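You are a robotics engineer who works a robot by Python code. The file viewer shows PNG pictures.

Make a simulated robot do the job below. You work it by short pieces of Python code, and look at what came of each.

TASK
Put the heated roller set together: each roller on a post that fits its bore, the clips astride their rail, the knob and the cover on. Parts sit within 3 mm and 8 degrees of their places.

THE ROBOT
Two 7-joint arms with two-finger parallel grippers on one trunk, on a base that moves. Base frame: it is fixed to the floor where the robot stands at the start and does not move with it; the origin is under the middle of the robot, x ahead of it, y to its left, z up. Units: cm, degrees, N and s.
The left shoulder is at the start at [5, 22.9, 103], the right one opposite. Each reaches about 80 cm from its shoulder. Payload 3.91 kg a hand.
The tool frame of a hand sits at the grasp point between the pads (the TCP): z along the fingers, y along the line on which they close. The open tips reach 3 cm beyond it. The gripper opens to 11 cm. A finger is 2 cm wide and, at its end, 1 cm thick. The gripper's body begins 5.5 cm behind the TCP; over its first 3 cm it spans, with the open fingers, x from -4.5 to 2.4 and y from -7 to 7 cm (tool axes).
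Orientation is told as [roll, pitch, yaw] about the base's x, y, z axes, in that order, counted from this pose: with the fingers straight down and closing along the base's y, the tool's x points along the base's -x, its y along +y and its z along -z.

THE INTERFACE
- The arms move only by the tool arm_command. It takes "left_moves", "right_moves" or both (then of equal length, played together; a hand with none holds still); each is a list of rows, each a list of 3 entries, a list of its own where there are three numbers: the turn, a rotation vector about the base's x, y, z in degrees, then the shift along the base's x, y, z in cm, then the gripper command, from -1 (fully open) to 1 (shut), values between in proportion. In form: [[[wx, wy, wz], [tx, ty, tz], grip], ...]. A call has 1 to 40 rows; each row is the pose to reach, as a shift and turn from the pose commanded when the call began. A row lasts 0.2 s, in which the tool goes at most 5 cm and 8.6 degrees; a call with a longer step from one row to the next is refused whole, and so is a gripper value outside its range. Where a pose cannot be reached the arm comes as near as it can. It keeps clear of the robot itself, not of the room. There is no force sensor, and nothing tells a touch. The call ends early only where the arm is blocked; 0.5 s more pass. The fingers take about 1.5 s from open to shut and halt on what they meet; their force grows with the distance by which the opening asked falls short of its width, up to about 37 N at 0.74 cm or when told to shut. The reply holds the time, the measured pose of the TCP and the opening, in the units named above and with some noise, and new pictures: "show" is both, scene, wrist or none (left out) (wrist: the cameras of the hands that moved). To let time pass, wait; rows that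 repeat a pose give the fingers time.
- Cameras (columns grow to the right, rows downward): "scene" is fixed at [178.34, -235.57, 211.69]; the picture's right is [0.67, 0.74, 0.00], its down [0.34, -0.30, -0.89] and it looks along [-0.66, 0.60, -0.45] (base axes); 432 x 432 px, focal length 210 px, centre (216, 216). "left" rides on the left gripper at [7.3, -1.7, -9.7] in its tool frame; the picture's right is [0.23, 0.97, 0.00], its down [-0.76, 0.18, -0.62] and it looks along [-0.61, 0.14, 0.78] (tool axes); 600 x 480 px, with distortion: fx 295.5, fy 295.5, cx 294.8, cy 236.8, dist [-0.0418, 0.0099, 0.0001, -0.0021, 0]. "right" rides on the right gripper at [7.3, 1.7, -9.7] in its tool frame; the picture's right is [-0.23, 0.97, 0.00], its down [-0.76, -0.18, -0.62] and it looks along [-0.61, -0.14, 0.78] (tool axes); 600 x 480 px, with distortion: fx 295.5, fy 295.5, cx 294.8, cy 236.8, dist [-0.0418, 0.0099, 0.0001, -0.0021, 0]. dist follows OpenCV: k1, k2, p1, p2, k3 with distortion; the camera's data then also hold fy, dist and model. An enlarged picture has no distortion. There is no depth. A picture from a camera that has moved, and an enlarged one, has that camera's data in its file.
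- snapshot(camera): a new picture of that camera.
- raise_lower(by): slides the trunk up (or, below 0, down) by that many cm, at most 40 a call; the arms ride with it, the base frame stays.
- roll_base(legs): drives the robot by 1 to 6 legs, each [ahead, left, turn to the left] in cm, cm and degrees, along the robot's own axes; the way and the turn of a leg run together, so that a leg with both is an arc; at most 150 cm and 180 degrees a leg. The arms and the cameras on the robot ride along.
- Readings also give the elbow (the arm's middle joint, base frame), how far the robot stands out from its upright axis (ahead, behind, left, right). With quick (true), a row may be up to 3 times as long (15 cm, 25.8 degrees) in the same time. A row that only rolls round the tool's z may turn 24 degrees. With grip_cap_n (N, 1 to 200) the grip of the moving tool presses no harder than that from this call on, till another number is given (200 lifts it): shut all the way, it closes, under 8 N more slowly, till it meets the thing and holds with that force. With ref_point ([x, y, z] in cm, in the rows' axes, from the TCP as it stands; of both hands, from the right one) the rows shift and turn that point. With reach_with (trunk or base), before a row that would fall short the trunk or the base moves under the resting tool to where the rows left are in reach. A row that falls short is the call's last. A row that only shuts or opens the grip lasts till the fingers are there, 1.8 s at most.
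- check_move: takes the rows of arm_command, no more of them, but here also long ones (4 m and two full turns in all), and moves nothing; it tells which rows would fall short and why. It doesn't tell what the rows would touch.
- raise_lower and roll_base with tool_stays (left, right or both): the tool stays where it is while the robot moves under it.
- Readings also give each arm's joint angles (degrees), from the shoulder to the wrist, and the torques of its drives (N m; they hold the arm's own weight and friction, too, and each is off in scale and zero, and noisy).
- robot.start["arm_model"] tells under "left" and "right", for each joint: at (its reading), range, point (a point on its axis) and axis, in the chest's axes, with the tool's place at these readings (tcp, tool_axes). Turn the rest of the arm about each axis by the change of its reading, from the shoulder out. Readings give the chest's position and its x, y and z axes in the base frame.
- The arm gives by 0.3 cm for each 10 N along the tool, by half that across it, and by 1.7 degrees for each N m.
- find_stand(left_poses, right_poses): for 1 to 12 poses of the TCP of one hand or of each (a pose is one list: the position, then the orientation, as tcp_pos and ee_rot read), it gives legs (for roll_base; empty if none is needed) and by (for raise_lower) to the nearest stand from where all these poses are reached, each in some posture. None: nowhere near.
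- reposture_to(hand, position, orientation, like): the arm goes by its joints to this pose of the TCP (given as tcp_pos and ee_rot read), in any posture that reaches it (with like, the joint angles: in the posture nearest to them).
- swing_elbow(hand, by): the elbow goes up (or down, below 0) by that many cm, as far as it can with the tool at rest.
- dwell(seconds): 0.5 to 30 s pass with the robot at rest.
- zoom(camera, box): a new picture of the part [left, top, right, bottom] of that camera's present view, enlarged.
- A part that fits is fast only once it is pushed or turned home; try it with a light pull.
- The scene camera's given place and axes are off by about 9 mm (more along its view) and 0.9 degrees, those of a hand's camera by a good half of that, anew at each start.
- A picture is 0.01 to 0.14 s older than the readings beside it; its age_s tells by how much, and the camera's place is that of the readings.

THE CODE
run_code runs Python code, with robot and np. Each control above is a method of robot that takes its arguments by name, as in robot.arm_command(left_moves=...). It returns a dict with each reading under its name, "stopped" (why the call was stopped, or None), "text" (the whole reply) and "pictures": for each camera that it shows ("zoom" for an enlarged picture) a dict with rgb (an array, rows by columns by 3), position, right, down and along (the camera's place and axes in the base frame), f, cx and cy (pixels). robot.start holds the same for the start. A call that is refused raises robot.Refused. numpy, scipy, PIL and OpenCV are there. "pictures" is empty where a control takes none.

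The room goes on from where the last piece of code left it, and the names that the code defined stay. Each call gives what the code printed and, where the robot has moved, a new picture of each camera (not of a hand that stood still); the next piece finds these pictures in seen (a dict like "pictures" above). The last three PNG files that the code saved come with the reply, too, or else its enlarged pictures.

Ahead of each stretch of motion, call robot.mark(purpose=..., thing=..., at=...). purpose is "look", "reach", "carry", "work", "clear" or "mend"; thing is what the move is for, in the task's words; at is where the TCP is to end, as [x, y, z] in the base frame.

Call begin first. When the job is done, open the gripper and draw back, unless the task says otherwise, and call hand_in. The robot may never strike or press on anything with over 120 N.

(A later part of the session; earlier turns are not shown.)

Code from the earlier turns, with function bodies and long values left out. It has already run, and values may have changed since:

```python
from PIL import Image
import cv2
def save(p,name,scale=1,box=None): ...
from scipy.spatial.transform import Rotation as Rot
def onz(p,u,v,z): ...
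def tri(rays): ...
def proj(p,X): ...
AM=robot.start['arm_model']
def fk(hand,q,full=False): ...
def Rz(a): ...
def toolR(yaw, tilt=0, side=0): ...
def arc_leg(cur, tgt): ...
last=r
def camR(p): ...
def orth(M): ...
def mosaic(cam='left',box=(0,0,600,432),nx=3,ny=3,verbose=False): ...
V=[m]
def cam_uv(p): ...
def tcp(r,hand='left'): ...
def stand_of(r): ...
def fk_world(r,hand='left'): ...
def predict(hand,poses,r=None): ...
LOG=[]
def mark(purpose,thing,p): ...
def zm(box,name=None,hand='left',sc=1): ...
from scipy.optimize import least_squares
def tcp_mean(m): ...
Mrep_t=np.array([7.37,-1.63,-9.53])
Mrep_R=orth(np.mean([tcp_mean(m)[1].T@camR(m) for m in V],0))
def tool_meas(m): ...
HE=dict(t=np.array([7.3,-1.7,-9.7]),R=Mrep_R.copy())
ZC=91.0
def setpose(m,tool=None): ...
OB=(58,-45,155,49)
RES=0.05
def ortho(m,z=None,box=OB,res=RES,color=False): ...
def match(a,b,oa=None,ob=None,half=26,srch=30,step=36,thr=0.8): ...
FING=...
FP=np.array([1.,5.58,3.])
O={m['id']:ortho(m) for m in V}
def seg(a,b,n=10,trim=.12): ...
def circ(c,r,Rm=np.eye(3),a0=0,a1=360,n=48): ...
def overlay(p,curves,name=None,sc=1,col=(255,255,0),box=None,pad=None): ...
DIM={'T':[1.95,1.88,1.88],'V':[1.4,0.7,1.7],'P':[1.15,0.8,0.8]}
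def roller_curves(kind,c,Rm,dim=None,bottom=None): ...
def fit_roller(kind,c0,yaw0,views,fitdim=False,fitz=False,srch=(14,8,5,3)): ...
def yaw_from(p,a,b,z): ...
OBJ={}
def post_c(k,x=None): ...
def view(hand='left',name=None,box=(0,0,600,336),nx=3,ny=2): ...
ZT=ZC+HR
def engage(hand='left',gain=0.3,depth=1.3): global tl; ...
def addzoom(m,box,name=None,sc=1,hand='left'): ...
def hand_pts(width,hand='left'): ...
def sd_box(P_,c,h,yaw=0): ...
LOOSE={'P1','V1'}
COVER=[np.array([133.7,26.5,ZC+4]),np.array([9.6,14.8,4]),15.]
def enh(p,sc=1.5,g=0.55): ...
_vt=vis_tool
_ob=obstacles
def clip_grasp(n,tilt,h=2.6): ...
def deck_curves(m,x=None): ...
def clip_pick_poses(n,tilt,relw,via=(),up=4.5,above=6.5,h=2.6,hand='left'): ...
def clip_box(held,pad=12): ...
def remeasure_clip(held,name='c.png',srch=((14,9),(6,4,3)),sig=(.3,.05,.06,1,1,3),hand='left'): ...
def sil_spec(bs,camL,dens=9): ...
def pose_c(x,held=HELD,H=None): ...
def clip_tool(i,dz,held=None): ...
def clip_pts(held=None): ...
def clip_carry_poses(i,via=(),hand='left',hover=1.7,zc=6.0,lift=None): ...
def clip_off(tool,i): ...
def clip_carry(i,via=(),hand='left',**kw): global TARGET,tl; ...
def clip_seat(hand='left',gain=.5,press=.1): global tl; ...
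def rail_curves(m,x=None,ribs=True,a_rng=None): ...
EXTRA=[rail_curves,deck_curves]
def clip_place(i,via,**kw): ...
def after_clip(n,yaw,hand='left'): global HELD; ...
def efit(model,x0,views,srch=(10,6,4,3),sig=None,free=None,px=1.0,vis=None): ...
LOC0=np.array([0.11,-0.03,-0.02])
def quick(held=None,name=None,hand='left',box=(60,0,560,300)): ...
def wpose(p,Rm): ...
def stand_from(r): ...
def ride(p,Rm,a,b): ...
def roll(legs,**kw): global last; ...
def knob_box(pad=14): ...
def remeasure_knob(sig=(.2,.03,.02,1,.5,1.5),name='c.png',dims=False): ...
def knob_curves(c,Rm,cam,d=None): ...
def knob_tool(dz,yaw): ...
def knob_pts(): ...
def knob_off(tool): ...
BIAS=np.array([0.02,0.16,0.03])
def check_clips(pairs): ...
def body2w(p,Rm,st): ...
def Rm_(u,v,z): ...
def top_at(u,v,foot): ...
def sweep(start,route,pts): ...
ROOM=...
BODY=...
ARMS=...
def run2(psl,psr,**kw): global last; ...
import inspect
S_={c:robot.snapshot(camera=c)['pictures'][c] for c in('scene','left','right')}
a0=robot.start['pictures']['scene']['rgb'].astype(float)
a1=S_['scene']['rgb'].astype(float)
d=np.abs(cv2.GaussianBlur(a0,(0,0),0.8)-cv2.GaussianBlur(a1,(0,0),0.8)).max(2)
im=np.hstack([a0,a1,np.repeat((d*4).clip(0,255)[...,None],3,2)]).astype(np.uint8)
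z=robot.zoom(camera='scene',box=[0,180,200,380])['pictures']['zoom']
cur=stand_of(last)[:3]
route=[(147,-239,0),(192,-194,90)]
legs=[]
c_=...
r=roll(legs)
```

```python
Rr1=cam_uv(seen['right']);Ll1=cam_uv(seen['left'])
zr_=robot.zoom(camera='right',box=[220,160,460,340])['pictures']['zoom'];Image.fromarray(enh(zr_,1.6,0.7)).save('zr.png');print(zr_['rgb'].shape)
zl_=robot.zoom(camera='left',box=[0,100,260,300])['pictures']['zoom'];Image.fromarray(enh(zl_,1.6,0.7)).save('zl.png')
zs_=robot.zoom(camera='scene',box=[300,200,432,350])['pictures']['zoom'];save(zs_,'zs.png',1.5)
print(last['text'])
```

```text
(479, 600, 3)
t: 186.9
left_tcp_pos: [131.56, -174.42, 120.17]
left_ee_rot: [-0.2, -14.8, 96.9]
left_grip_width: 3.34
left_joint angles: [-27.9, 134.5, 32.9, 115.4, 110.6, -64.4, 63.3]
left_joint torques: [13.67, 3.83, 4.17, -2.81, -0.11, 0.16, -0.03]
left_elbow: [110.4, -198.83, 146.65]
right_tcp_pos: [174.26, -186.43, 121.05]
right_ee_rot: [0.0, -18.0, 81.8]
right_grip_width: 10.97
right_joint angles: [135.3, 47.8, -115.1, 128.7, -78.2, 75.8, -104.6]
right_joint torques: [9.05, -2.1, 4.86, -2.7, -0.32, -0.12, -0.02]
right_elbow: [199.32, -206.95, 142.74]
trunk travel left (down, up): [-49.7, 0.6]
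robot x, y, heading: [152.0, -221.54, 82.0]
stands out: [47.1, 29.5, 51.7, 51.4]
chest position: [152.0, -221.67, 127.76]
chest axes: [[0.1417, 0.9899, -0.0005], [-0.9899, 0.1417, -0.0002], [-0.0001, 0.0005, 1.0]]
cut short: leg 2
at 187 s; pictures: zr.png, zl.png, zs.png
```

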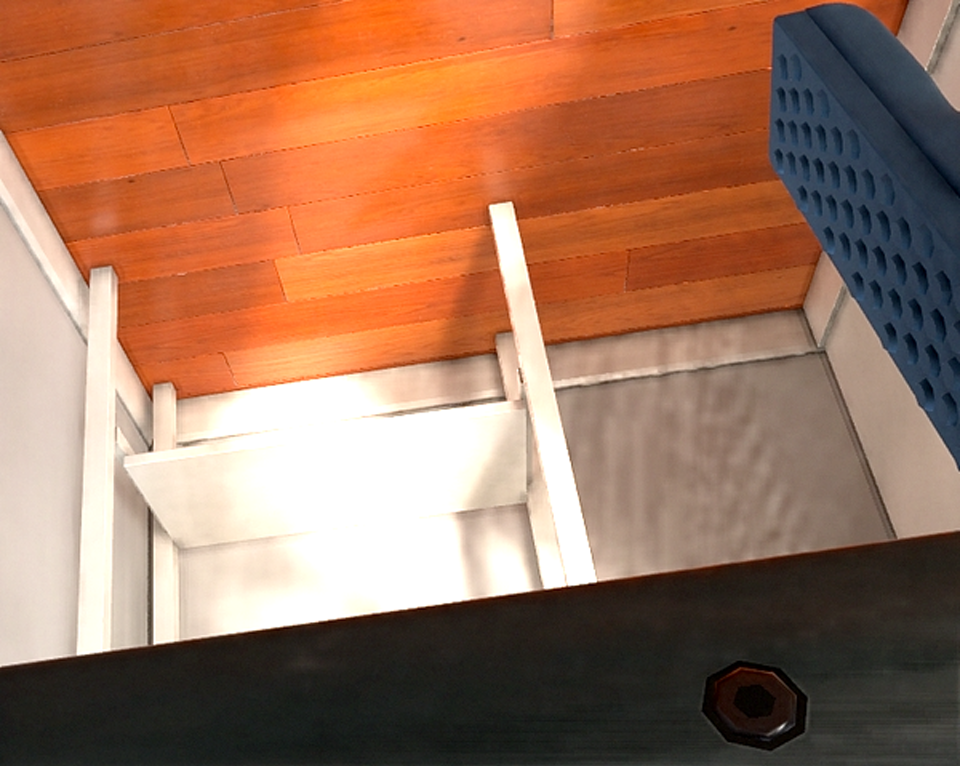

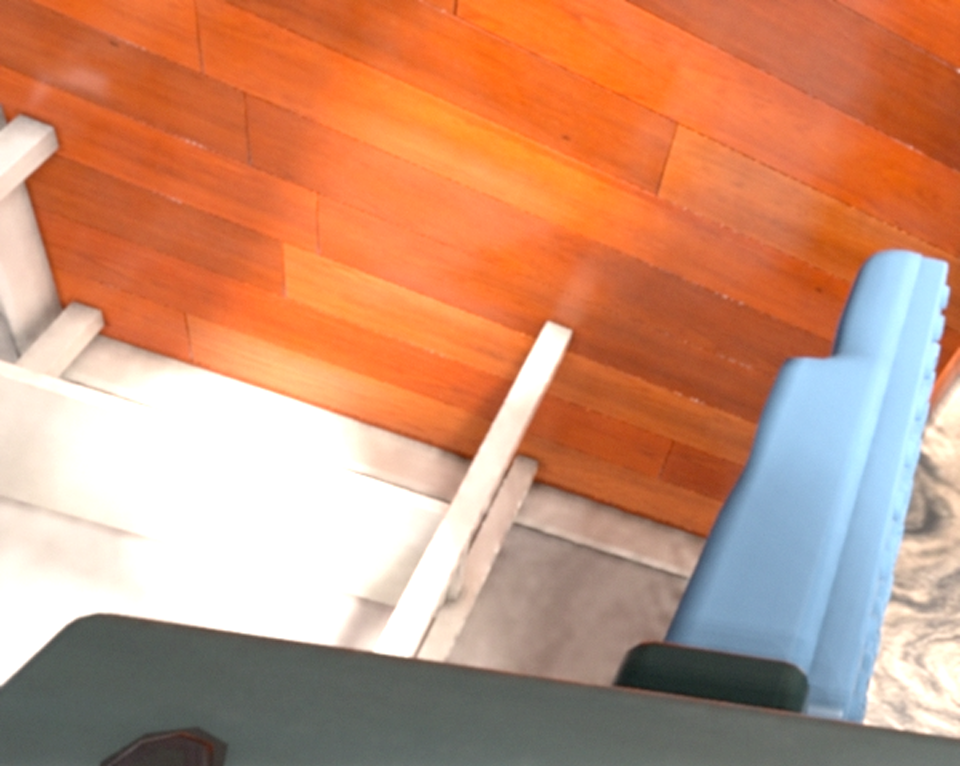

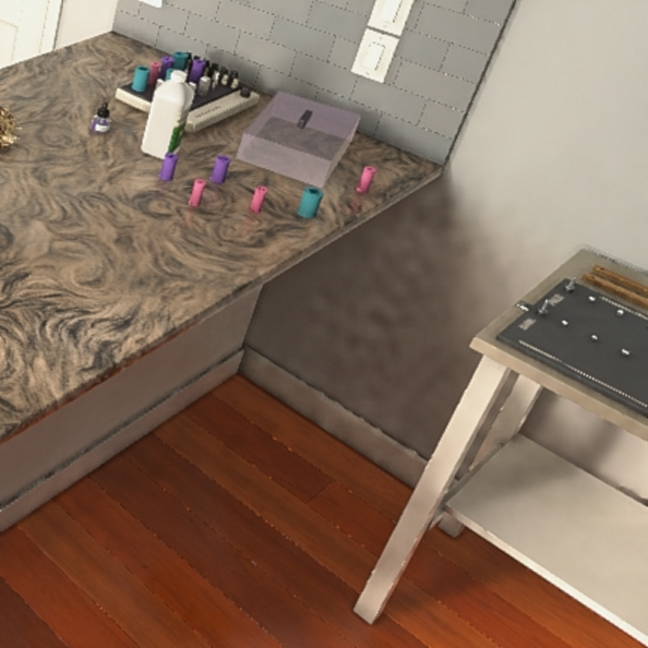

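```python
ZR=cam_uv(zr_);ZL=cam_uv(zl_);ZS=cam_uv(zs_)
for nm,px in dict(legA=(489,205),legB=(512,202),leg2=(497,336),cabcorner=(803,308),leg3=(90,268)).items(): print(nm,onz(ZR,px[0]/1.6,px[1]/1.6,0).round(1))
for nm,px in dict(legA=(548,321),legB=(572,330),leg2=(538,462)).items(): print('L',nm,onz(ZL,px[0]/1.6,px[1]/1.6,0).round(1))
print('tri leg',tri([(ZR,512/1.6,202/1.6),(ZL,572/1.6,330/1.6)]) if False else '')
for px in[(399,0),(330,97),(270,180)]: print('edge L',onz(Ll1,*px,ZC).round(1))
for px in[(600,160),(540,225)]: print('edge R',onz(Rr1,*px,ZC).round(1))
for px in[(445,168),(250,280),(0,432)]: print('edge S',onz(ZS,px[0]/1.5,px[1]/1.5,ZC).round(1))
print('leg S',onz(ZS,372/1.5,625/1.5,0).round(1))
for z in(80,85,90): print(z,onz(ZS,470/1.5,340/1.5,z).round(1),onz(ZS,583/1.5,246/1.5,z).round(1))
```

```text
legA [189.9  -1.6   0. ]
legB [185.9  -1.3   0. ]
leg2 [190.   40.7   0. ]
cabcorner [128.3  47.9   0. ]
leg3 [261.3  -2.5   0. ]
L legA [190.1  -2.2   0. ]
L legB [186.3  -2.4   0. ]
L leg2 [186.5  39.4   0. ]
tri leg 
edge L [ 154.4 -152.7   91.4]
edge L [ 154.4 -141.    91.4]
edge L [ 154.6 -124.4   91.4]
edge R [ 152.9 -116.8   91.4]
edge R [153.6 -96.4  91.4]
edge S [153.3  46.8  91.4]
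edge S [152.4 -32.9  91.4]
edge S [ 152.9 -104.4   91.4]
leg S [187.7  -0.5   0. ]
80 [179.9   3.   80. ] [179.5  60.3  80. ]
85 [181.4  -4.7  85. ] [181.   50.5  85. ]
90 [182.9 -12.3  90. ] [182.5  40.6  90. ]
at 187 s; pictures: none, as the robot has not moved
```

```python
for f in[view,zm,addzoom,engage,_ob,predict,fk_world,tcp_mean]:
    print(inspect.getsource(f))
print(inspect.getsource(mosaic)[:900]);print(OB,RES,COVER,LOOSE,EXTRA);print(AM['right']['range'])
print(fk('right',last['right_joint angles'],True)[2].round(1))
```

```text
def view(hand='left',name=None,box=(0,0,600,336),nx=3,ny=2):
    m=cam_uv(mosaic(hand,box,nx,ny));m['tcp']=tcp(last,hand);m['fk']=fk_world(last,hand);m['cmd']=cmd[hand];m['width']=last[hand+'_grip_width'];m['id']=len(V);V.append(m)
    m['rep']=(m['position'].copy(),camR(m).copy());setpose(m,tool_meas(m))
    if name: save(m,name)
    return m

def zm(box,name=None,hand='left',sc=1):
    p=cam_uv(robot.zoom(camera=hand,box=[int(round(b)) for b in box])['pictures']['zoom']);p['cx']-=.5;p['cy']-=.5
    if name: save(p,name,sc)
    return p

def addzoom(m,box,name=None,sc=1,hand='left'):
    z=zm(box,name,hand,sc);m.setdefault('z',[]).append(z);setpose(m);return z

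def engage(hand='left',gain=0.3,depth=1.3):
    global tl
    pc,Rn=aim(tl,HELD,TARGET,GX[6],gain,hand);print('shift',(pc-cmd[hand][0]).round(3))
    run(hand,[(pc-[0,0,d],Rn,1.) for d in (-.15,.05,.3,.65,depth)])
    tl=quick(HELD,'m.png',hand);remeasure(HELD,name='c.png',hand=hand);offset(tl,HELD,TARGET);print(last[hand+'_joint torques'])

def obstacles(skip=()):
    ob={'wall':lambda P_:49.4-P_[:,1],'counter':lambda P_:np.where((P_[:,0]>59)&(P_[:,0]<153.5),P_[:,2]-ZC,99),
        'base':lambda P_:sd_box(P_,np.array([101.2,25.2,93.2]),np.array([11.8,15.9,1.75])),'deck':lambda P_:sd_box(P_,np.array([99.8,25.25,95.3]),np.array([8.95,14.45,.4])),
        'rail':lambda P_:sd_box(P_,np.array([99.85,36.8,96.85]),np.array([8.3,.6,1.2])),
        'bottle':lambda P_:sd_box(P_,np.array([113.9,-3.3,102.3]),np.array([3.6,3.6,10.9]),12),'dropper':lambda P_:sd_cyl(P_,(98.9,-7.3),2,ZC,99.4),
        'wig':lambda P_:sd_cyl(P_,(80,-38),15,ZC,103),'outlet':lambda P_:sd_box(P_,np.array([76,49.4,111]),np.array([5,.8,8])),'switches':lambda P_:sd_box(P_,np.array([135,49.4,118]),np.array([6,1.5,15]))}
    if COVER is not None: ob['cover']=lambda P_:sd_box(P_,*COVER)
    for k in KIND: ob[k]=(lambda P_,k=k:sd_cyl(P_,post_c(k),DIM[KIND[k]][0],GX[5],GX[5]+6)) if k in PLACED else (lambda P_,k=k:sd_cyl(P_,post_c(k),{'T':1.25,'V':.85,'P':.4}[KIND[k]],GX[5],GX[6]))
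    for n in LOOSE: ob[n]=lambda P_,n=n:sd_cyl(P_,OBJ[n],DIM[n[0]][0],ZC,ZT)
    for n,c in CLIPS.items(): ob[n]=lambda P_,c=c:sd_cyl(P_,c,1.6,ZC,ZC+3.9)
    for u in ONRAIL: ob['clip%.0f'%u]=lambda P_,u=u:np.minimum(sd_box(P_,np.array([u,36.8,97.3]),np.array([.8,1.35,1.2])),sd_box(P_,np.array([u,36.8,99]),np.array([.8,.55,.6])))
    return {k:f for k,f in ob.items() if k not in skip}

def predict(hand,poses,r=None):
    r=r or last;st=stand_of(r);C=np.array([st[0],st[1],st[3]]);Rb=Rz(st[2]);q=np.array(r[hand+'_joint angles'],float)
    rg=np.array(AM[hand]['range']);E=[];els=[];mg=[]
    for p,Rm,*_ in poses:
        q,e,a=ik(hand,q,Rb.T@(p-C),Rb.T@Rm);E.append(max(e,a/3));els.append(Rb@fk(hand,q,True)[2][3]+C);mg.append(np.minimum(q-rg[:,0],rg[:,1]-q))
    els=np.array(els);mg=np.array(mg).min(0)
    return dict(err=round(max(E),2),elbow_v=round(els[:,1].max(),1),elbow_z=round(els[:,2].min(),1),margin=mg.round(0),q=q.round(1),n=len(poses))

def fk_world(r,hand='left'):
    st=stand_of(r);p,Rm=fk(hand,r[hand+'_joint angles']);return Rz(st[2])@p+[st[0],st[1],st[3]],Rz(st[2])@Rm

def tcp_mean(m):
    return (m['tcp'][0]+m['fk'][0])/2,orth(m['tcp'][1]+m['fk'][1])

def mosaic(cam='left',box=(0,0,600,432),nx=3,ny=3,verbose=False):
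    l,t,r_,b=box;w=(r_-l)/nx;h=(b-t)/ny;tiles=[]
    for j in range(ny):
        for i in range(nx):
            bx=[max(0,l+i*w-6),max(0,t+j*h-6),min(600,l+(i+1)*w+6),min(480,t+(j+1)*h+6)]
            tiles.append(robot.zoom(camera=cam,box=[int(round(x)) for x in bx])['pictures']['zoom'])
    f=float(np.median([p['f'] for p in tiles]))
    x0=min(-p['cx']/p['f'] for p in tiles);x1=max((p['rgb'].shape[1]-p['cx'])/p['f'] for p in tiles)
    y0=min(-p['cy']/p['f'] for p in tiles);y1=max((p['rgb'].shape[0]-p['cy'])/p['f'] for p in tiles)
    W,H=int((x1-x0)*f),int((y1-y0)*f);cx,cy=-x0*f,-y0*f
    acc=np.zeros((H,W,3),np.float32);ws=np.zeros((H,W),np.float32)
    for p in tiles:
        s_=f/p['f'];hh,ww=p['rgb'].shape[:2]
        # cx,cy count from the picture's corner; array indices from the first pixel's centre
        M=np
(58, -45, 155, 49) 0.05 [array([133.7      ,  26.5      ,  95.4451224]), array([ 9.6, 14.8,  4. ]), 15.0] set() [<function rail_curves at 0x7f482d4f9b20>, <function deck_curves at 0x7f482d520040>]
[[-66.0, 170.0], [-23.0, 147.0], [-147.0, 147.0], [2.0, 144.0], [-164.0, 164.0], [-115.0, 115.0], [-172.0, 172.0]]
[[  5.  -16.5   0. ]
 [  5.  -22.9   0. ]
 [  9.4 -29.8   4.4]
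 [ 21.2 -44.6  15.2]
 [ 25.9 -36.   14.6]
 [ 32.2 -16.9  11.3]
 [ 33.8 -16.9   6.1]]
at 187 s; pictures: none, as the robot has not moved
```

```python
OBJ.update(V3=np.array([121.6,-11.8,ZT,0]),P2=np.array([131.6,-15.8,ZT,0]),P3=np.array([141.5,-8.4,ZT,0]),T4=np.array([146.9,1.8,ZT,0]),P4=np.array([148.8,21.4,ZT,0]))
LOOSE=set(['V3','V4','P2','P3','T4','P4'])
qR=np.array(last['right_joint angles'],float)
def gp(xy_,ztop,yaw,tilt,side=0):
    Rg=toolR(yaw,tilt,side);return np.array([xy_[0],xy_[1],ztop-1])-2*Rg[:,2],Rg
def sw(st,p,Rm):
    sh=Rz(st[2])@np.array([5,-22.9,0])+[st[0],st[1],st[3]];return np.linalg.norm(p-19*Rm[:,2]-sh)
for st in[(163,-31,180,123),(163,-31,180,127),(165,-31,180,123),(161,-31,180,125)]:
    print(st)
    for k in[(2,3),(2,1),(3,4),(3,3)]:
        print('  post',k,[round(sw(st,*gp(post_c(k),zt,yw,tl_)),1) for yw,tl_ in[(150,25),(150,20),(180,20)] for zt in(101.7,109)])
    for n in['T4','P3','P2','P4']:
        print('  ',n,[round(sw(st,*gp(OBJ[n],zt,yw,tl_)),1) for yw,tl_ in[(150,25),(180,20),(210,20),(240,20)] for zt in(ZT,109)])
st=(163,-31,180,123)
P_=[wpose(*gp(post_c((2,3)),101.7,150,22)),wpose(*gp(OBJ['P3'],ZT,200,20))]
for ps_ in(P_[:1],P_[1:],P_):
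    try:
        r=robot.find_stand(right_poses=ps_);print(r['text'][:300],stand_from(r))
    except Exception as e: print(e)
```

```text
(163, -31, 180, 123)
  post (2, 3) [np.float64(58.2), np.float64(58.2), np.float64(59.8), np.float64(59.9), np.float64(60.9), np.float64(61.0)]
  post (2, 1) [np.float64(53.5), np.float64(53.5), np.float64(55.1), np.float64(55.2), np.float64(55.5), np.float64(55.7)]
  post (3, 4) [np.float64(56.6), np.float64(56.7), np.float64(58.3), np.float64(58.4), np.float64(59.8), np.float64(59.9)]
  post (3, 3) [np.float64(53.4), np.float64(53.4), np.float64(55.0), np.float64(55.2), np.float64(56.3), np.float64(56.4)]
   T4 [np.float64(9.9), np.float64(7.6), np.float64(12.6), np.float64(11.7), np.float64(15.9), np.float64(15.1), np.float64(19.0), np.float64(18.4)]
   P3 [np.float64(12.5), np.float64(10.8), np.float64(11.6), np.float64(10.5), np.float64(12.8), np.float64(11.8), np.float64(15.8), np.float64(15.0)]
   P2 [np.float64(23.5), np.float64(22.7), np.float64(21.8), np.float64(21.2), np.float64(21.7), np.float64(21.1), np.float64(23.9), np.float64(23.3)]
   P4 [np.float64(26.2), np.float64(25.4), np.float64(30.3), np.float64(29.9), np.float64(33.9), np.float64(33.6), np.float64(36.8), np.float64(36.5)]
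(163, -31, 180, 127)
  post (2, 3) [np.float64(58.5), np.float64(58.1), np.float64(60.1), np.float64(59.8), np.float64(61.2), np.float64(60.8)]
  post (2, 1) [np.float64(53.9), np.float64(53.4), np.float64(55.4), np.float64(55.0), np.float64(55.8), np.float64(55.5)]
  post (3, 4) [np.float64(57.0), np.float64(56.5), np.float64(58.6), np.float64(58.2), np.float64(60.1), np.float64(59.7)]
  post (3, 3) [np.float64(53.8), np.float64(53.3), np.float64(55.4), np.float64(55.0), np.float64(56.6), np.float64(56.2)]
   T4 [np.float64(13.2), np.float64(6.4), np.float64(15.2), np.float64(10.7), np.float64(18.0), np.float64(14.4), np.float64(20.8), np.float64(17.8)]
   P3 [np.float64(15.3), np.float64(10.0), np.float64(14.3), np.float64(9.4), np.float64(15.3), np.float64(10.8), np.float64(17.9), np.float64(14.2)]
   P2 [np.float64(25.1), np.float64(22.3), np.float64(23.4), np.float64(20.7), np.float64(23.3), np.float64(20.6), np.float64(25.3), np.float64(22.9)]
   P4 [np.float64(27.6), np.float64(25.1), np.float64(31.5), np.float64(29.6), np.float64(34.9), np.float64(33.2), np.float64(37.7), np.float64(36.2)]
(165, -31, 180, 123)
  post (2, 3) [np.float64(59.9), np.float64(59.9), np.float64(61.6), np.float64(61.7), np.float64(62.5), np.float64(62.7)]
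  post (2, 1) [np.float64(55.4), np.float64(55.4), np.float64(57.0), np.float64(57.1), np.float64(57.4), np.float64(57.5)]
  post (3, 4) [np.float64(58.2), np.float64(58.3), np.float64(59.9), np.float64(60.0), np.float64(61.3), np.float64(61.4)]
  post (3, 3) [np.float64(55.1), np.float64(55.1), np.float64(56.7), np.float64(56.9), np.float64(57.9), np.float64(58.0)]
   T4 [np.float64(10.8), np.float64(8.7), np.float64(13.4), np.float64(12.5), np.float64(16.6), np.float64(15.9), np.float64(19.9), np.float64(19.3)]
   P3 [np.float64(14.0), np.float64(12.5), np.float64(13.2), np.float64(12.3), np.float64(14.4), np.float64(13.6), np.float64(17.4), np.float64(16.7)]
   P2 [np.float64(25.2), np.float64(24.3), np.float64(23.6), np.float64(23.1), np.float64(23.6), np.float64(23.0), np.float64(25.8), np.float64(25.3)]
   P4 [np.float64(26.4), np.float64(25.6), np.float64(30.5), np.float64(30.1), np.float64(34.2), np.float64(33.8), np.float64(37.2), np.float64(36.8)]
(161, -31, 180, 125)
  post (2, 3) [np.float64(56.6), np.float64(56.4), np.float64(58.2), np.float64(58.1), np.float64(59.3), np.float64(59.2)]
  post (2, 1) [np.float64(51.8), np.float64(51.5), np.float64(53.4), np.float64(53.2), np.float64(53.8), np.float64(53.7)]
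  post (3, 4) [np.float64(55.2), np.float64(55.0), np.float64(56.8), np.float64(56.7), np.float64(58.4), np.float64(58.3)]
  post (3, 3) [np.float64(51.9), np.float64(51.6), np.float64(53.5), np.float64(53.4), np.float64(54.8), np.float64(54.7)]
   T4 [np.float64(11.1), np.float64(6.0), np.float64(13.4), np.float64(10.4), np.float64(16.4), np.float64(14.1), np.float64(19.2), np.float64(17.3)]
   P3 [np.float64(12.6), np.float64(8.5), np.float64(11.5), np.float64(7.8), np.float64(12.5), np.float64(9.3), np.float64(15.2), np.float64(12.7)]
   P2 [np.float64(22.7), np.float64(20.8), np.float64(20.8), np.float64(19.1), np.float64(20.6), np.float64(18.8), np.float64(22.6), np.float64(21.0)]
   P4 [np.float64(26.8), np.float64(25.1), np.float64(30.8), np.float64(29.6), np.float64(34.3), np.float64(33.2), np.float64(37.0), np.float64(36.0)]
legs: None
by: None None
legs: [[120.0, 15.0, 0.0], [0.0, 0.0, 90.0]]
by: 0.0 (array([169.9, -71. ]), np.float64(182.4), 0.0, [[120.0, 15.0, 0.0], [0.0, 0.0, 90.0]])
legs: None
by: None None
at 187 s; pictures: scene
```

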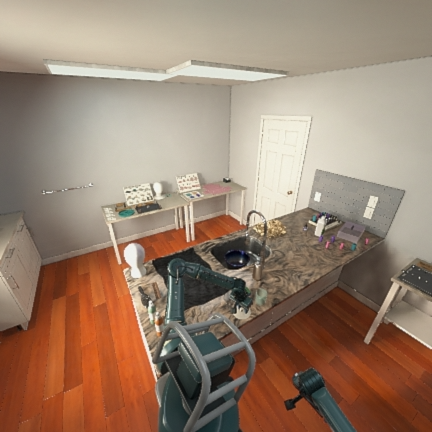

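```python
LEFTCAL=dict(HE=dict(HE),Mrep_t=Mrep_t.copy(),Mrep_R=Mrep_R.copy(),FING=list(FING),BIAS=BIAS.copy(),LOC0=np.array(LOC0),FP=FP.copy())
# reported mount of the right camera, from several readings
Ms=[];ts=[]
pR,RR=tcp(last,'right');pf,Rf=fk_world(last,'right');print(pR,pf,np.degrees(Rot.from_matrix(RR@Rf.T).as_rotvec()))
for i in range(12):
    r=robot.snapshot(camera='right');q=cam_uv(r['pictures']['right'])
    if i==0: print(list(r.keys()),[k for k in q])
    ts.append(RR.T@(q['position']-pR));Ms.append(RR.T@camR(q))
print(np.mean(ts,0),np.std(ts,0));print(orth(np.mean(Ms,0)))
f1=zm((150,190,230,254),hand='right');f2=zm((395,140,475,204),hand='right')
Image.fromarray(enh(f1,1.5,.55)).save('f1.png');Image.fromarray(enh(f2,1.5,.55)).save('f2.png');print(f1['rgb'].shape,f1['f'])
```

```text
[ 205.31616921 -151.55184974  121.05      ] [ 205.20565756 -151.59833492  121.03048794] [ 0.08581164  0.06930412 -0.03629953]
['stopped', 'text', 'taken', 'pictures'] ['position', 'right', 'down', 'along', 'f', 'cx', 'cy', 'fy', 'dist', 'model', 'age_s', 'rgb']
[ 7.26800812  1.65813748 -9.59557909] [0. 0. 0.]
[[-0.22669546 -0.76320022 -0.60509057]
 [ 0.97396367 -0.17637155 -0.14243543]
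 [ 0.00198599 -0.62162569  0.78331191]]
(479, 600, 3) 2186.6
at 187 s; pictures: f1.png, f2.png
```

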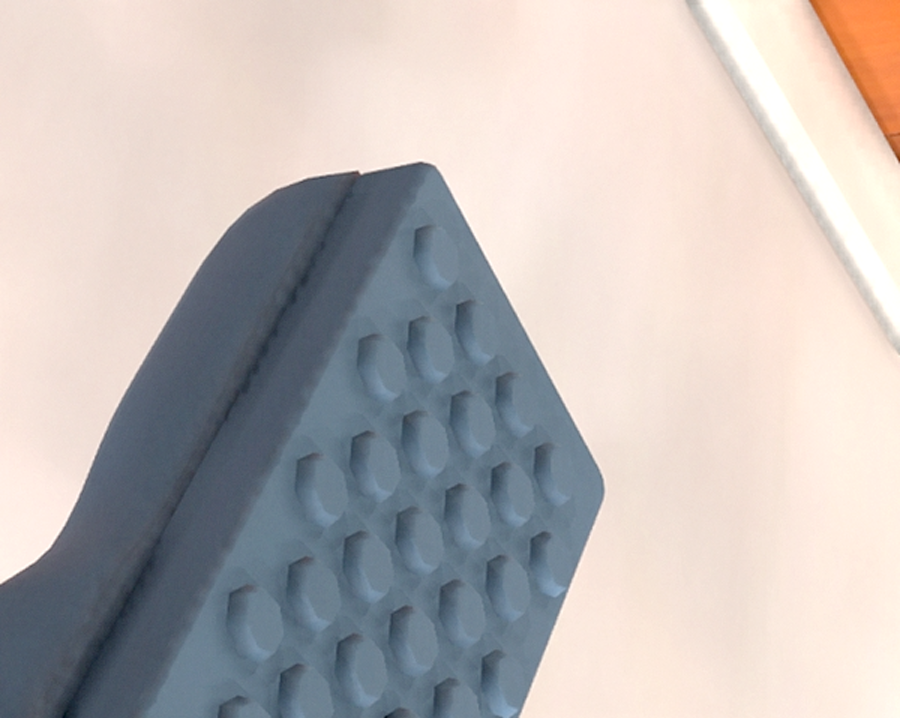

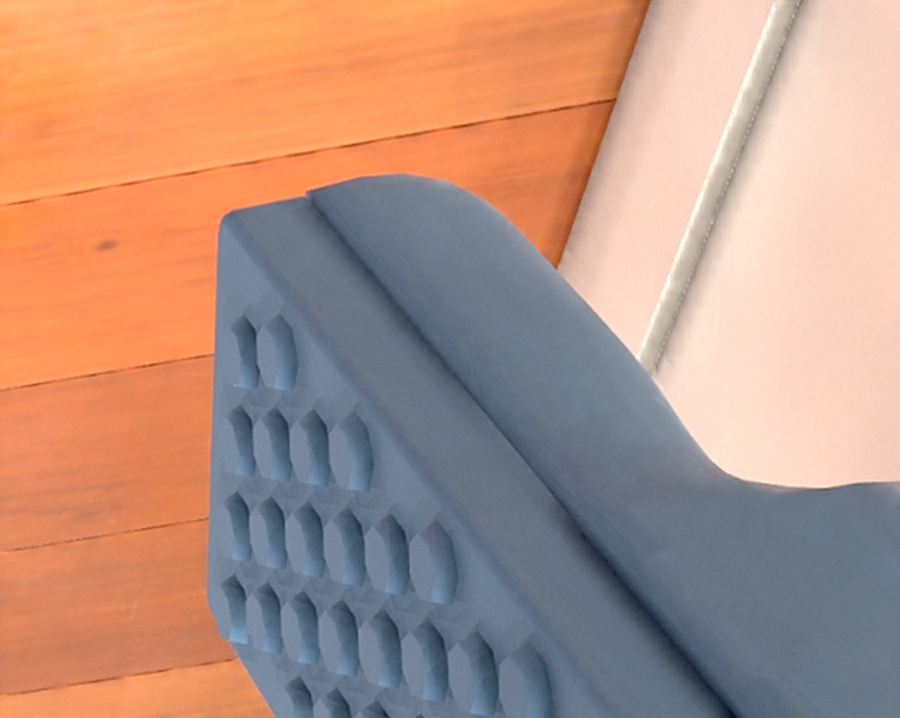

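```python
def nrmz(z,u,v): return np.array([(u-z['cx'])/z['f'],(v-z['cy'])/z['f'],1.])
cv=lambda z,u,v: nrmz(z,(u+.5)/1.5-.5,(v+.5)/1.5-.5)
FING=[(cv(f1,432,160),1,-1),(cv(f1,608,486),-1,-1),(cv(f2,219,214),1,1),(cv(f2,206.5,607),-1,1)]
print(FING)
Mrep_t=np.array([7.33,1.68,-9.66]);Mrep_R=orth(np.mean(Ms,0));NOM=np.array([7.3,1.7,-9.7]);SG=-1
HE=dict(t=NOM.copy(),R=Mrep_R.copy());NL=len(V);MTR={};BIAS=np.zeros(3);LOC0=np.zeros(3)
def cmask(m):
    if 'mask' in m: return m['mask']
    a=cv2.GaussianBlur(m['rgb'],(0,0),2).astype(float);r,g,b=a[...,0],a[...,1],a[...,2]
    ok=(r>b*1.08)&(r>g*1.03)&(g>b*0.98)&(r>30)&(r<225)&(r<g*1.6)
    H,W=ok.shape;xx,yy=np.meshgrid((np.arange(W)-m['cx'])/m['f'],(np.arange(H)-m['cy'])/m['f'])
    ok&=yy<0.175+(0.135 if m['cam']=='left' else -0.135)*xx
    ok=cv2.morphologyEx(ok.astype(np.uint8),cv2.MORPH_CLOSE,np.ones((15,15),np.uint8))&(a.sum(2)>0)
    m['mask']=cv2.erode(ok.astype(np.uint8),np.ones((7,7),np.uint8));return m['mask']
src=inspect.getsource(_vt).replace('def vis_tool','def _vt').replace('0.17+0.135*n','0.17+SG*0.135*n');exec(src)
def baR(verbose=True,ids=None,extra=None):
    ids=ids if ids is not None else [m['id'] for m in V[NL:]];ix={i:k for k,i in enumerate(ids)};meas={i:tool_meas(V[i]) for i in ids}
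    def unpack(x):
        t=NOM+x[:3];Rh=Rot.from_rotvec(np.radians(x[3:6])).as_matrix()@Mrep_R;T={};C={i:(V[i]['position'],camR(V[i])) for i in range(NL)}
        for i in ids:
            d=x[6+6*ix[i]:12+6*ix[i]];p=meas[i][0]+d[:3];Rm=Rot.from_rotvec(np.radians(d[3:])).as_matrix()@meas[i][1]
            T[i]=(p,Rm);C[i]=(p+Rm@t,Rm@Rh)
        return t,Rh,T,C
    def res(x,parts=False):
        t,Rh,T,C=unpack(x);r=[x[:3]/.4,x[3:6]/.6,(x[6:].reshape(-1,6)/[.06,.06,.06,.07,.07,.07]).ravel()];rf=[];rm=[]
        for n,sx,sy in FING:
            c=(np.array([sx*FP[0],sy*FP[1],FP[2]])-t)@Rh;rf.append((c[:2]/c[2]-n[:2])/0.0015)
        for (i,j),M in MTR.items():
            if len(M)==0 or i not in C or j not in C: continue
            g=[]
            for k,n in((i,M[:,:3]),(j,M[:,3:6])):
                d=n@C[k][1].T;g.append(C[k][0][:2]+d[:,:2]*((ZC-C[k][0][2])/d[:,2:]))
            e=(g[0]-g[1])/(0.02 if i>=NL else .08);e=e/np.sqrt(np.sqrt(1+(e**2).sum(1,keepdims=True)/2));rm.append(e.ravel()*min(1,np.sqrt((40 if i>=NL else 8)/len(M))))
        if parts: return r,rf,rm
        return np.concatenate(r+rf+rm+(extra(t,Rh,T) if extra else []))
    o=least_squares(res,np.zeros(6+6*len(ids)),x_scale=0.1)
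    t,Rh,T,C=unpack(o.x);HE['t'],HE['R']=t,Rh
    for i in ids: setpose(V[i],T[i])
    if verbose:
        sd=np.sqrt(np.diag(np.linalg.inv(o.jac.T@o.jac)));r,rf,rm=res(o.x,True)
        print('HE t',t.round(3),'rot',o.x[3:6].round(2),'sd',sd[:6].round(3));print('finger res',np.round(np.concatenate(rf),1),'match rms',np.round([np.sqrt((e**2).mean()) for e in rm],2))
        print('pose corr',o.x[6:].reshape(-1,6).round(2))
baR()
# route to the pause short of the counter
cur=stand_of(last)[:3]
ROOM['counter']=lambda P:sd_box(P,(106.9,-72,89.5),(47.7,123,2));ROOM['side table']=lambda P:sd_box(P,(222,21,45),(40,28,45))
route=[(196,-75,90),(176,-49,172)]
for nm,pts in(('body',BODY),('arms',ARMS)):
    Wd=sweep(cur,route,pts);print(nm,{k:round(float(f(Wd).min()),1) for k,f in ROOM.items()})
```

```text
[(array([-0.36182506, -0.11113144,  1.        ]), 1, -1), (array([-0.30816488, -0.01173816,  1.        ]), -1, -1), (array([ 0.41064847, -0.26854858,  1.        ]), 1, 1), (array([ 0.40672783, -0.14528346,  1.        ]), -1, 1)]
HE t [ 7.609  1.531 -9.72 ] rot [ 0.15 -0.21 -0.18] sd [0.112 0.146 0.075 0.435 0.497 0.264]
finger res [-0.1 -0.6  0.2  0.6 -0.2 -0.6  0.   0.7] match rms []
pose corr []
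[115.1  -8.5  -2.4] [35.7 -2.1 82. ] 
body {'counter': 14.1, 'cabinet': 33.2, 'wall': 61.5, 'faucet': 23.8, 'head': 69.8, 'jug': 0.7, 'side table': 20.0, 'doorknob': 148.3, 'back tables': 228.5, 'sideboard': 187.6, 'bottle': 47.9, 'toy table': 67.6, 'toy things': 75.5, 'far wall': 24.8}
[115.1  -8.5  -2.4] [35.7 -2.1 82. ] 
arms {'counter': 24.5, 'cabinet': 28.0, 'wall': 39.0, 'faucet': 1.2, 'head': 56.4, 'jug': 19.4, 'side table': 27.1, 'doorknob': 124.3, 'back tables': 191.5, 'sideboard': 194.5, 'bottle': 21.7, 'toy table': 123.5, 'toy things': 121.2, 'far wall': 10.0}
at 187 s; pictures: none, as the robot has not moved
```

```python
def arm_pts(r,hand,q=None):
    q=r[hand+'_joint angles'] if q is None else q
    p,Rm,pts=fk(hand,q,True)[:3];zc=stand_of(r)[3];out=[]
    S3=np.array([[1,0,0],[-1,0,0],[0,1,0],[0,-1,0],[0,0,1],[0,0,-1]]+[[a,b,c] for a in(.577,-.577) for b in(.577,-.577) for c in(.577,-.577)])
    for a,b,rad in((pts[1],pts[3],7),(pts[3],pts[5],6.5)):
        for f in np.linspace(0,1,6): out.append(a+(b-a)*f+rad*S3)
    out.append(np.vstack(list(hand_pts(r[hand+'_grip_width'],hand).values()))[::12]@Rm.T+p)
    return np.vstack(out)+[0,0,zc]
ARMS=np.vstack([arm_pts(last,h) for h in('left','right')]);print(ARMS.min(0),ARMS.max(0))
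ROOM['faucet']=lambda P:sd_box(P,(120,-105,120),(12,5,32))
for route in([(195,-75,90),(177,-50,170)],[(195,-75,90),(177,-50,170),(164,-48,180)]):
  for nm,pts in(('body',BODY),('arms',ARMS)):
    Wd=sweep(cur,route,pts);print(nm,{k:round(float(f(Wd).min()),1) for k,f in ROOM.items() if f(Wd).min()<30})
print(np.unique(BODY[np.abs(BODY[:,1])>30][:,2]).round(0))
```

```text
[ -2.         -51.64366365 117.09714023] [ 48.41594189  51.23857949 153.87146772]
[115.1  -7.5  -2.4] [33.4 -2.5 80. ] 
body {'counter': 14.1, 'faucet': 24.9, 'jug': 0.7, 'side table': 20.8, 'far wall': 25.7}
[115.1  -7.5  -2.4] [33.4 -2.5 80. ] 
arms {'counter': 25.6, 'cabinet': 29.2, 'faucet': 8.7, 'jug': 12.4, 'side table': 28.9, 'bottle': 27.9, 'far wall': 11.4}
[115.1  -7.5  -2.4] [33.4 -2.5 80. ] [13.1 -0.9 10. ] 
body {'counter': 6.4, 'cabinet': 24.0, 'faucet': 24.0, 'jug': 0.7, 'side table': 19.5, 'far wall': 25.7}
[115.1  -7.5  -2.4] [33.4 -2.5 80. ] [13.1 -0.9 10. ] 
arms {'counter': 25.6, 'cabinet': 29.1, 'faucet': 8.7, 'jug': 12.4, 'side table': 28.9, 'bottle': 19.1, 'far wall': 11.4}
[112. 118. 123. 129. 134. 140.]
at 187 s; pictures: none, as the robot has not moved
```

```python
legs=[];c_=cur
for tg in [(195,-75,90),(177,-49,170)]: legs.append(arc_leg(c_,tg));c_=tg
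mark('reach','the rollers on the far side of the counter',(141,-8,110))
r=roll(legs);print(r.get('cut short'))
```

```text
stand [177.   -48.38 170.09 127.55] dt 9.4 stopped None out [47.0, 29.5, 51.7, 51.5] [('left', array([0.21, 0.01, 0.23])), ('right', array([ 0.1 , -0.02, -0.04]))]
leg 2
at 196 s; pictures: scene, right, left
```

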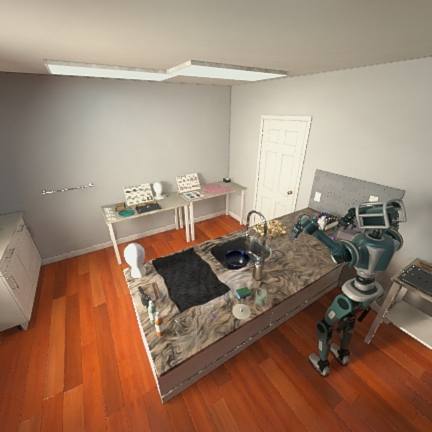

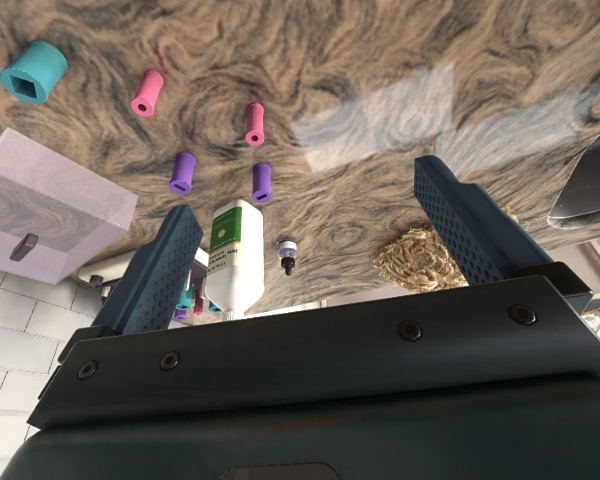

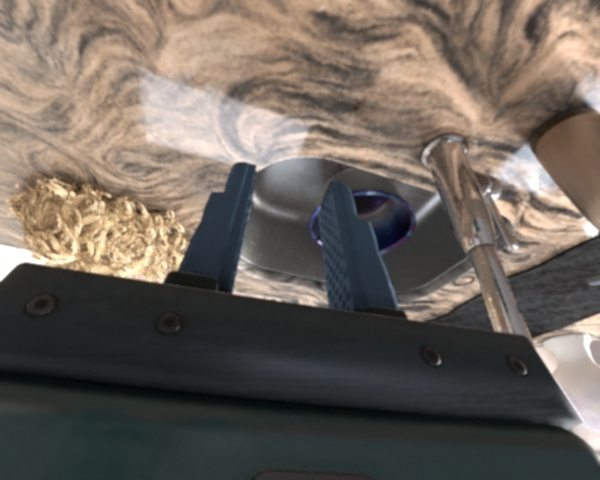

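```python
mF=view('right','m.png');print(mF['rgb'].shape,mF['position'].round(2))
zs2=robot.zoom(camera='scene',box=[280,190,432,385])['pictures']['zoom'];ZS2=cam_uv(zs2)
st=stand_of(last)
# outline of the sagittal plane: x = 0, 5, 10 ahead of the axis
cs=[np.array([Rz(st[2])@[x,0,0]+[st[0],st[1],z] for z in np.arange(60,140,2.)]) for x in(0,10)]+[np.array([Rz(st[2])@[x,0,0]+[st[0],st[1],z] for x in np.arange(-30,21,2.)]) for z in(91.4,)]
overlay(ZS2,cs,'zs.png',1.8)
OB=(100,-70,155,49)
link_new=lambda j,others,srch=20:[ (MTR.__setitem__((i,j),M),print(i,j,len(M),np.median(M[:,6:8],0).round(3),M[:,6:8].std(0).round(3))) for i in others for M in [match(V[i],V[j],O[i],O[j],srch=srch,step=24,thr=.72)] if len(M)>=4]
O={i:ortho(V[i]) for i in range(len(V))}
_=link_new(mF['id'],range(NL))
```

```text
(931, 1655, 3) [152.3  -28.42 127.81]
0 54 13 [0.162 0.077] [0.036 0.029]
1 54 91 [0.109 0.091] [0.047 0.018]
4 54 7 [0.166 0.004] [0.022 0.025]
13 54 14 [0.197 0.15 ] [0.018 0.015]
32 54 66 [-0.002  0.129] [0.053 0.051]
53 54 27 [ 0.133 -0.004] [0.021 0.019]
at 196 s; pictures: m.png, zs.png
```

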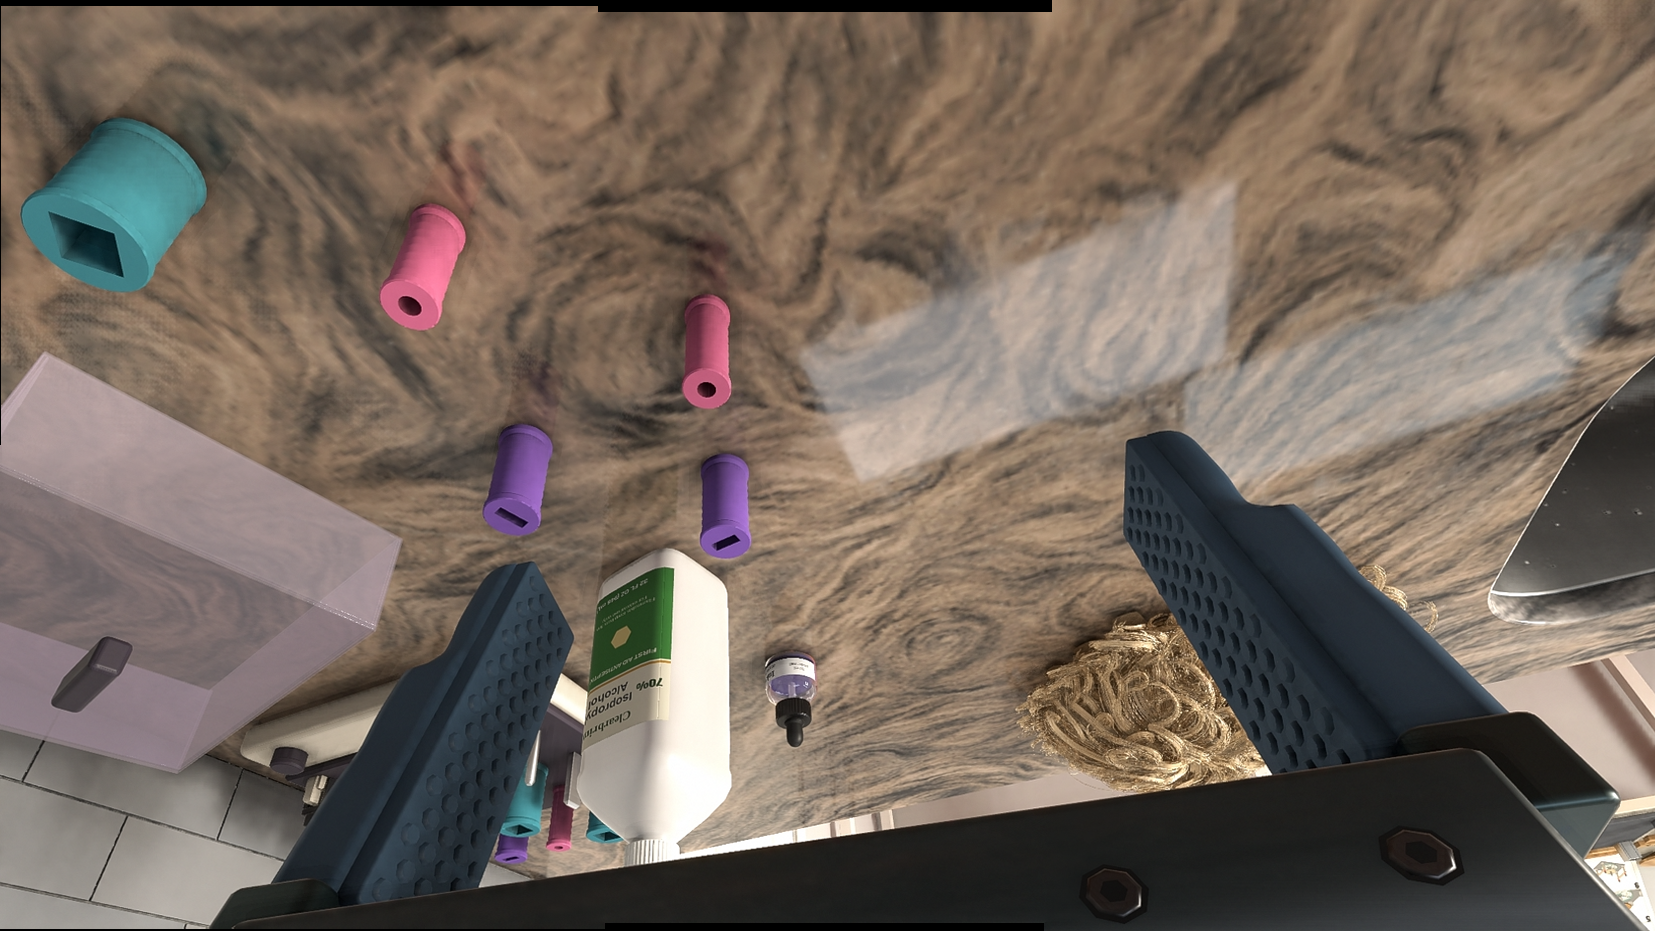

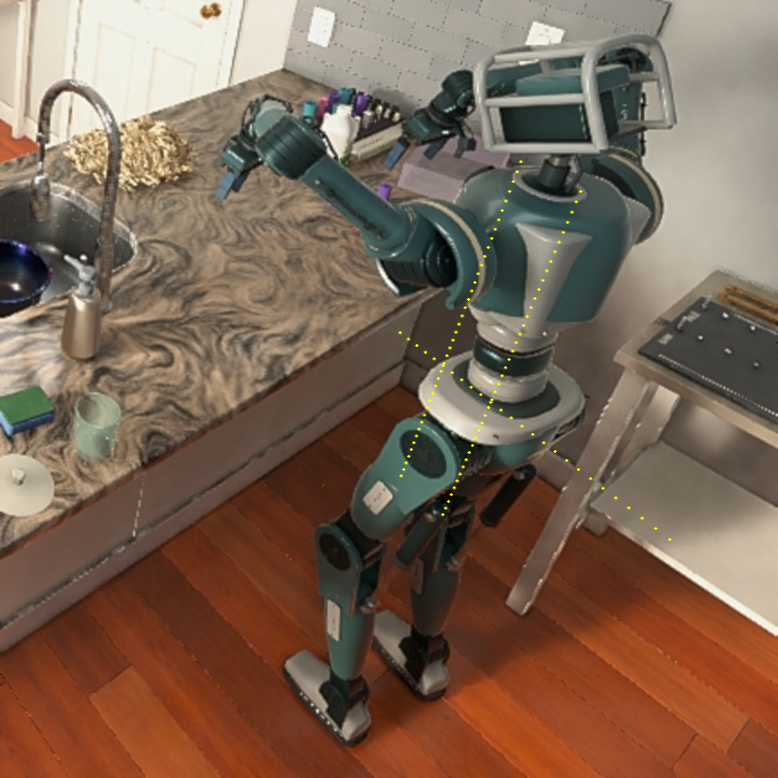

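```python
zh_=robot.zoom(camera='scene',box=[335,260,405,340])['pictures']['zoom'];ZH=cam_uv(zh_);print(ZH['rgb'].shape)
b2w=lambda P_:np.atleast_2d(P_)@Rz(st[2]).T+[st[0],st[1],0];w2b=lambda P_:(np.atleast_2d(P_)-[st[0],st[1],0])@Rz(st[2])
for z in(86,90,94):
    print(z,[w2b(onz(ZS2,px[0]/1.8,px[1]/1.8,z))[0,:2].round(1).tolist() for px in[(420,392),(440,367),(470,352),(583,398),(560,425),(480,443),(440,425),(510,385)]])
print('toes',[w2b(onz(ZS2,px[0]/1.8,px[1]/1.8,3))[0,:2].round(1).tolist() for px in[(283,665),(305,650),(378,618),(400,612),(355,738),(440,690)]])
cs=[b2w(seg([x,-20,90],[x,20,90],21,0)) for x in(0,5,10,15)]
overlay(ZH,cs,'zs.png',1.4)
baR()
for n,px in dict(T4=(88,242),P3=(410,304),P2=(706,389),V4=(512,515),V3=(725,541)).items():
    c=onz(mF,*px,ZT);print(n,c.round(2),OBJ[n][:2])
```

```text
(432, 432, 3)
86 [[9.7, 4.3], [13.2, -5.4], [14.0, -15.0], [-3.1, -24.1], [-6.0, -13.2], [-3.4, 4.7], [2.4, 7.9], [4.5, -14.0]]
90 [[7.3, 8.6], [10.6, -0.7], [11.4, -10.0], [-5.1, -18.8], [-7.9, -8.3], [-5.4, 9.0], [0.2, 12.1], [2.2, -9.1]]
94 [[4.9, 13.0], [8.1, 4.0], [8.8, -5.0], [-7.2, -13.6], [-9.8, -3.4], [-7.4, 13.4], [-2.0, 16.4], [-0.0, -4.1]]
toes [[9.7, 17.7], [10.4, 10.3], [9.8, -12.4], [8.9, -18.8], [-8.2, 14.2], [-8.0, -12.0]]
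HE t [ 7.625  1.482 -9.715] rot [-0.02 -0.3  -0.23] sd [0.034 0.029 0.026 0.093 0.115 0.072]
finger res [-0.2 -0.5  0.1  0.7 -0.2 -1.  -0.1  0.2] match rms [0.37 0.1  0.34 0.61 0.29 0.16]
pose corr [[-0.11 -0.01  0.09 -0.02  0.01 -0.01]]
T4 [147.26   0.76  97.45] [146.9   1.8]
P3 [140.49  -7.95  97.45] [141.5  -8.4]
P2 [131.6  -16.92  97.45] [131.6 -15.8]
V4 [128.81  -3.36  97.45] [128.77341424  -3.14073972]
V3 [121.69 -12.78  97.45] [121.6 -11.8]
at 196 s; pictures: zs.png
```

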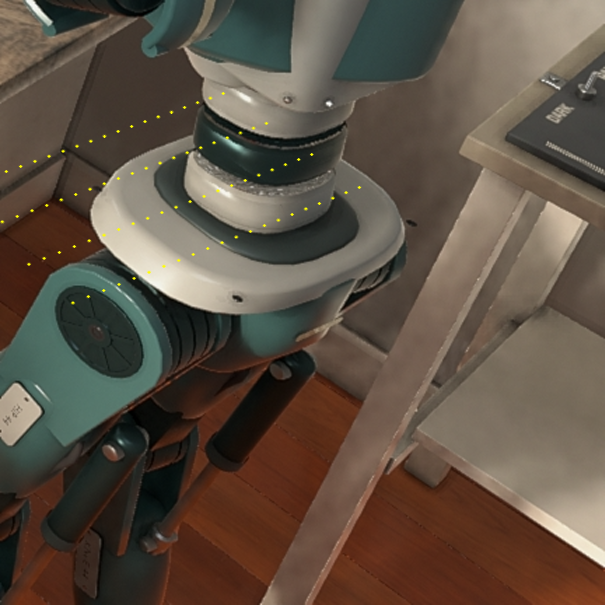

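```python
for k,yw,tl_ in[((2,3),155,25),((2,3),155,35),((2,3),155,45),((2,1),160,25),((3,3),155,25),((3,1),155,25),((3,4),150,25)]:
    r=robot.find_stand(right_poses=[wpose(*gp(post_c(k),103,yw,tl_))]);print(k,yw,tl_,stand_from(r))
for u_ in(112,108,104,100,96,92):
    r=robot.find_stand(right_poses=[wpose(*gp((u_,-26),103,180,20))]);print(u_,stand_from(r))
for v_ in(10,20,30,38):
    r=robot.find_stand(right_poses=[wpose(*gp((115,v_),103,160,20))]);print('v',v_,stand_from(r))
```

```text
(2, 3) 155 25 None
(2, 3) 155 35 None
(2, 3) 155 45 (array([172.2, -32.3]), np.float64(200.1), -10.0, [[7.5, -15.0, 0.0], [0.0, 0.0, 30.0]])
(2, 1) 160 25 (array([172.2, -32.3]), np.float64(200.1), 0.0, [[7.5, -15.0, 0.0], [0.0, 0.0, 30.0]])
(3, 3) 155 25 (array([172.2, -32.3]), np.float64(200.1), 0.0, [[7.5, -15.0, 0.0], [0.0, 0.0, 30.0]])
(3, 1) 155 25 (array([172.2, -32.3]), np.float64(200.1), 0.0, [[7.5, -15.0, 0.0], [0.0, 0.0, 30.0]])
(3, 4) 150 25 None
112 (array([169.6, -47.1]), np.float64(170.1), 0.0, [[7.5, 0.0, 0.0]])
108 (array([169.6, -47.1]), np.float64(185.1), 0.0, [[7.5, 0.0, 0.0], [0.0, 0.0, 15.0]])
104 (array([168.3, -54.5]), np.float64(185.1), 0.0, [[7.5, 7.5, 0.0], [0.0, 0.0, 15.0]])
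100 (array([177. , -48.4]), np.float64(230.1), 0.0, [[0.0, 0.0, 60.0]])
96 (array([177. , -48.4]), np.float64(230.1), 0.0, [[0.0, 0.0, 60.0]])
92 (array([178.3, -41. ]), np.float64(260.1), -10.0, [[0.0, -7.5, 0.0], [0.0, 0.0, 90.0]])
v 10 (array([170.9, -39.7]), np.float64(185.1), 0.0, [[7.5, -7.5, 0.0], [0.0, 0.0, 15.0]])
v 20 (array([172.2, -32.3]), np.float64(200.1), 0.0, [[7.5, -15.0, 0.0], [0.0, 0.0, 30.0]])
v 30 (array([172.2, -32.3]), np.float64(200.1), 0.0, [[7.5, -15.0, 0.0], [0.0, 0.0, 30.0]])
v 38 None
at 196 s; pictures: scene
```

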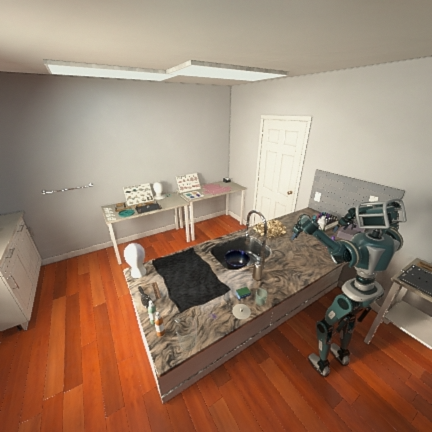

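```python
def px_box(m,P_,pad=12):
    q=proj(dict(position=m['position'],right=m['right'],down=m['down'],along=m['along'],f=295.5,cx=294.8,cy=236.8,dist=[-0.0418,0.0099,0.0001,-0.0021,0]),P_)
    lo=q.min(0)-pad;hi=q.max(0)+pad;return [max(0,lo[0]),max(0,lo[1]),min(600,hi[0]),min(480,hi[1])]
g0=dict(T4=((88,242),(47,211),(116,232)),P3=((410,304),),P2=((706,389),),V4=((512,515),(499,506),(528,520)),V3=((725,541),(712,543),(736,533)))
ims=[];ZZ={}
for n,g in g0.items():
    c=onz(mF,*g[0],ZT);yw=0
    if len(g)>1: yw=yaw_from(mF,g[1],g[2],ZT)+(90 if n[0]=='V' else 0)
    z=addzoom(mF,px_box(mF,np.vstack([circ(c,2.2),circ(c-[0,0,6],2.2)])),hand='right');ZZ[n]=z
    x,q=fit_roller(n[0],c,yw,[z]);OBJ[n]=np.array([x[0],x[1],ZT,x[3]]);print(n,OBJ[n].round(2),round(yw,1),q)
    a=overlay(z,roller_curves(n[0],x[:3],Rz(x[3]))+[circ(x[:3]-[0,0,6],DIM[n[0]][0])],col=(255,255,0));ims.append(cv2.resize(a,(500,400)))
save(np.vstack([np.hstack(ims[:3]),np.hstack(ims[3:]+[ims[0]*0])]),'r.png')
zc_=addzoom(mF,(0,120,150,300),'c.png',1.8,'right')
```

```text
T4 [ 147.2     0.92   97.45 -139.36] -136.6 {'n': 88, 'med': 0.37, 'inl': 0.9, 'sd': [0.005, 0.005, 0.535]}
P3 [140.45  -7.88  97.45   0.  ] 0 {'n': 84, 'med': 0.18, 'inl': 0.93, 'sd': [0.004, 0.004]}
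P2 [131.59 -16.93  97.45   0.  ] 0 {'n': 84, 'med': 0.16, 'inl': 0.89, 'sd': [0.004, 0.004]}
V4 [128.68  -3.19  97.45 -71.15] -67.0 {'n': 88, 'med': 0.42, 'inl': 0.86, 'sd': [0.005, 0.008, 1.367]}
V3 [121.6  -12.73  97.45   6.14] 5.0 {'n': 88, 'med': 0.33, 'inl': 0.9, 'sd': [0.006, 0.006, 1.011]}
at 196 s; pictures: r.png, c.png
```

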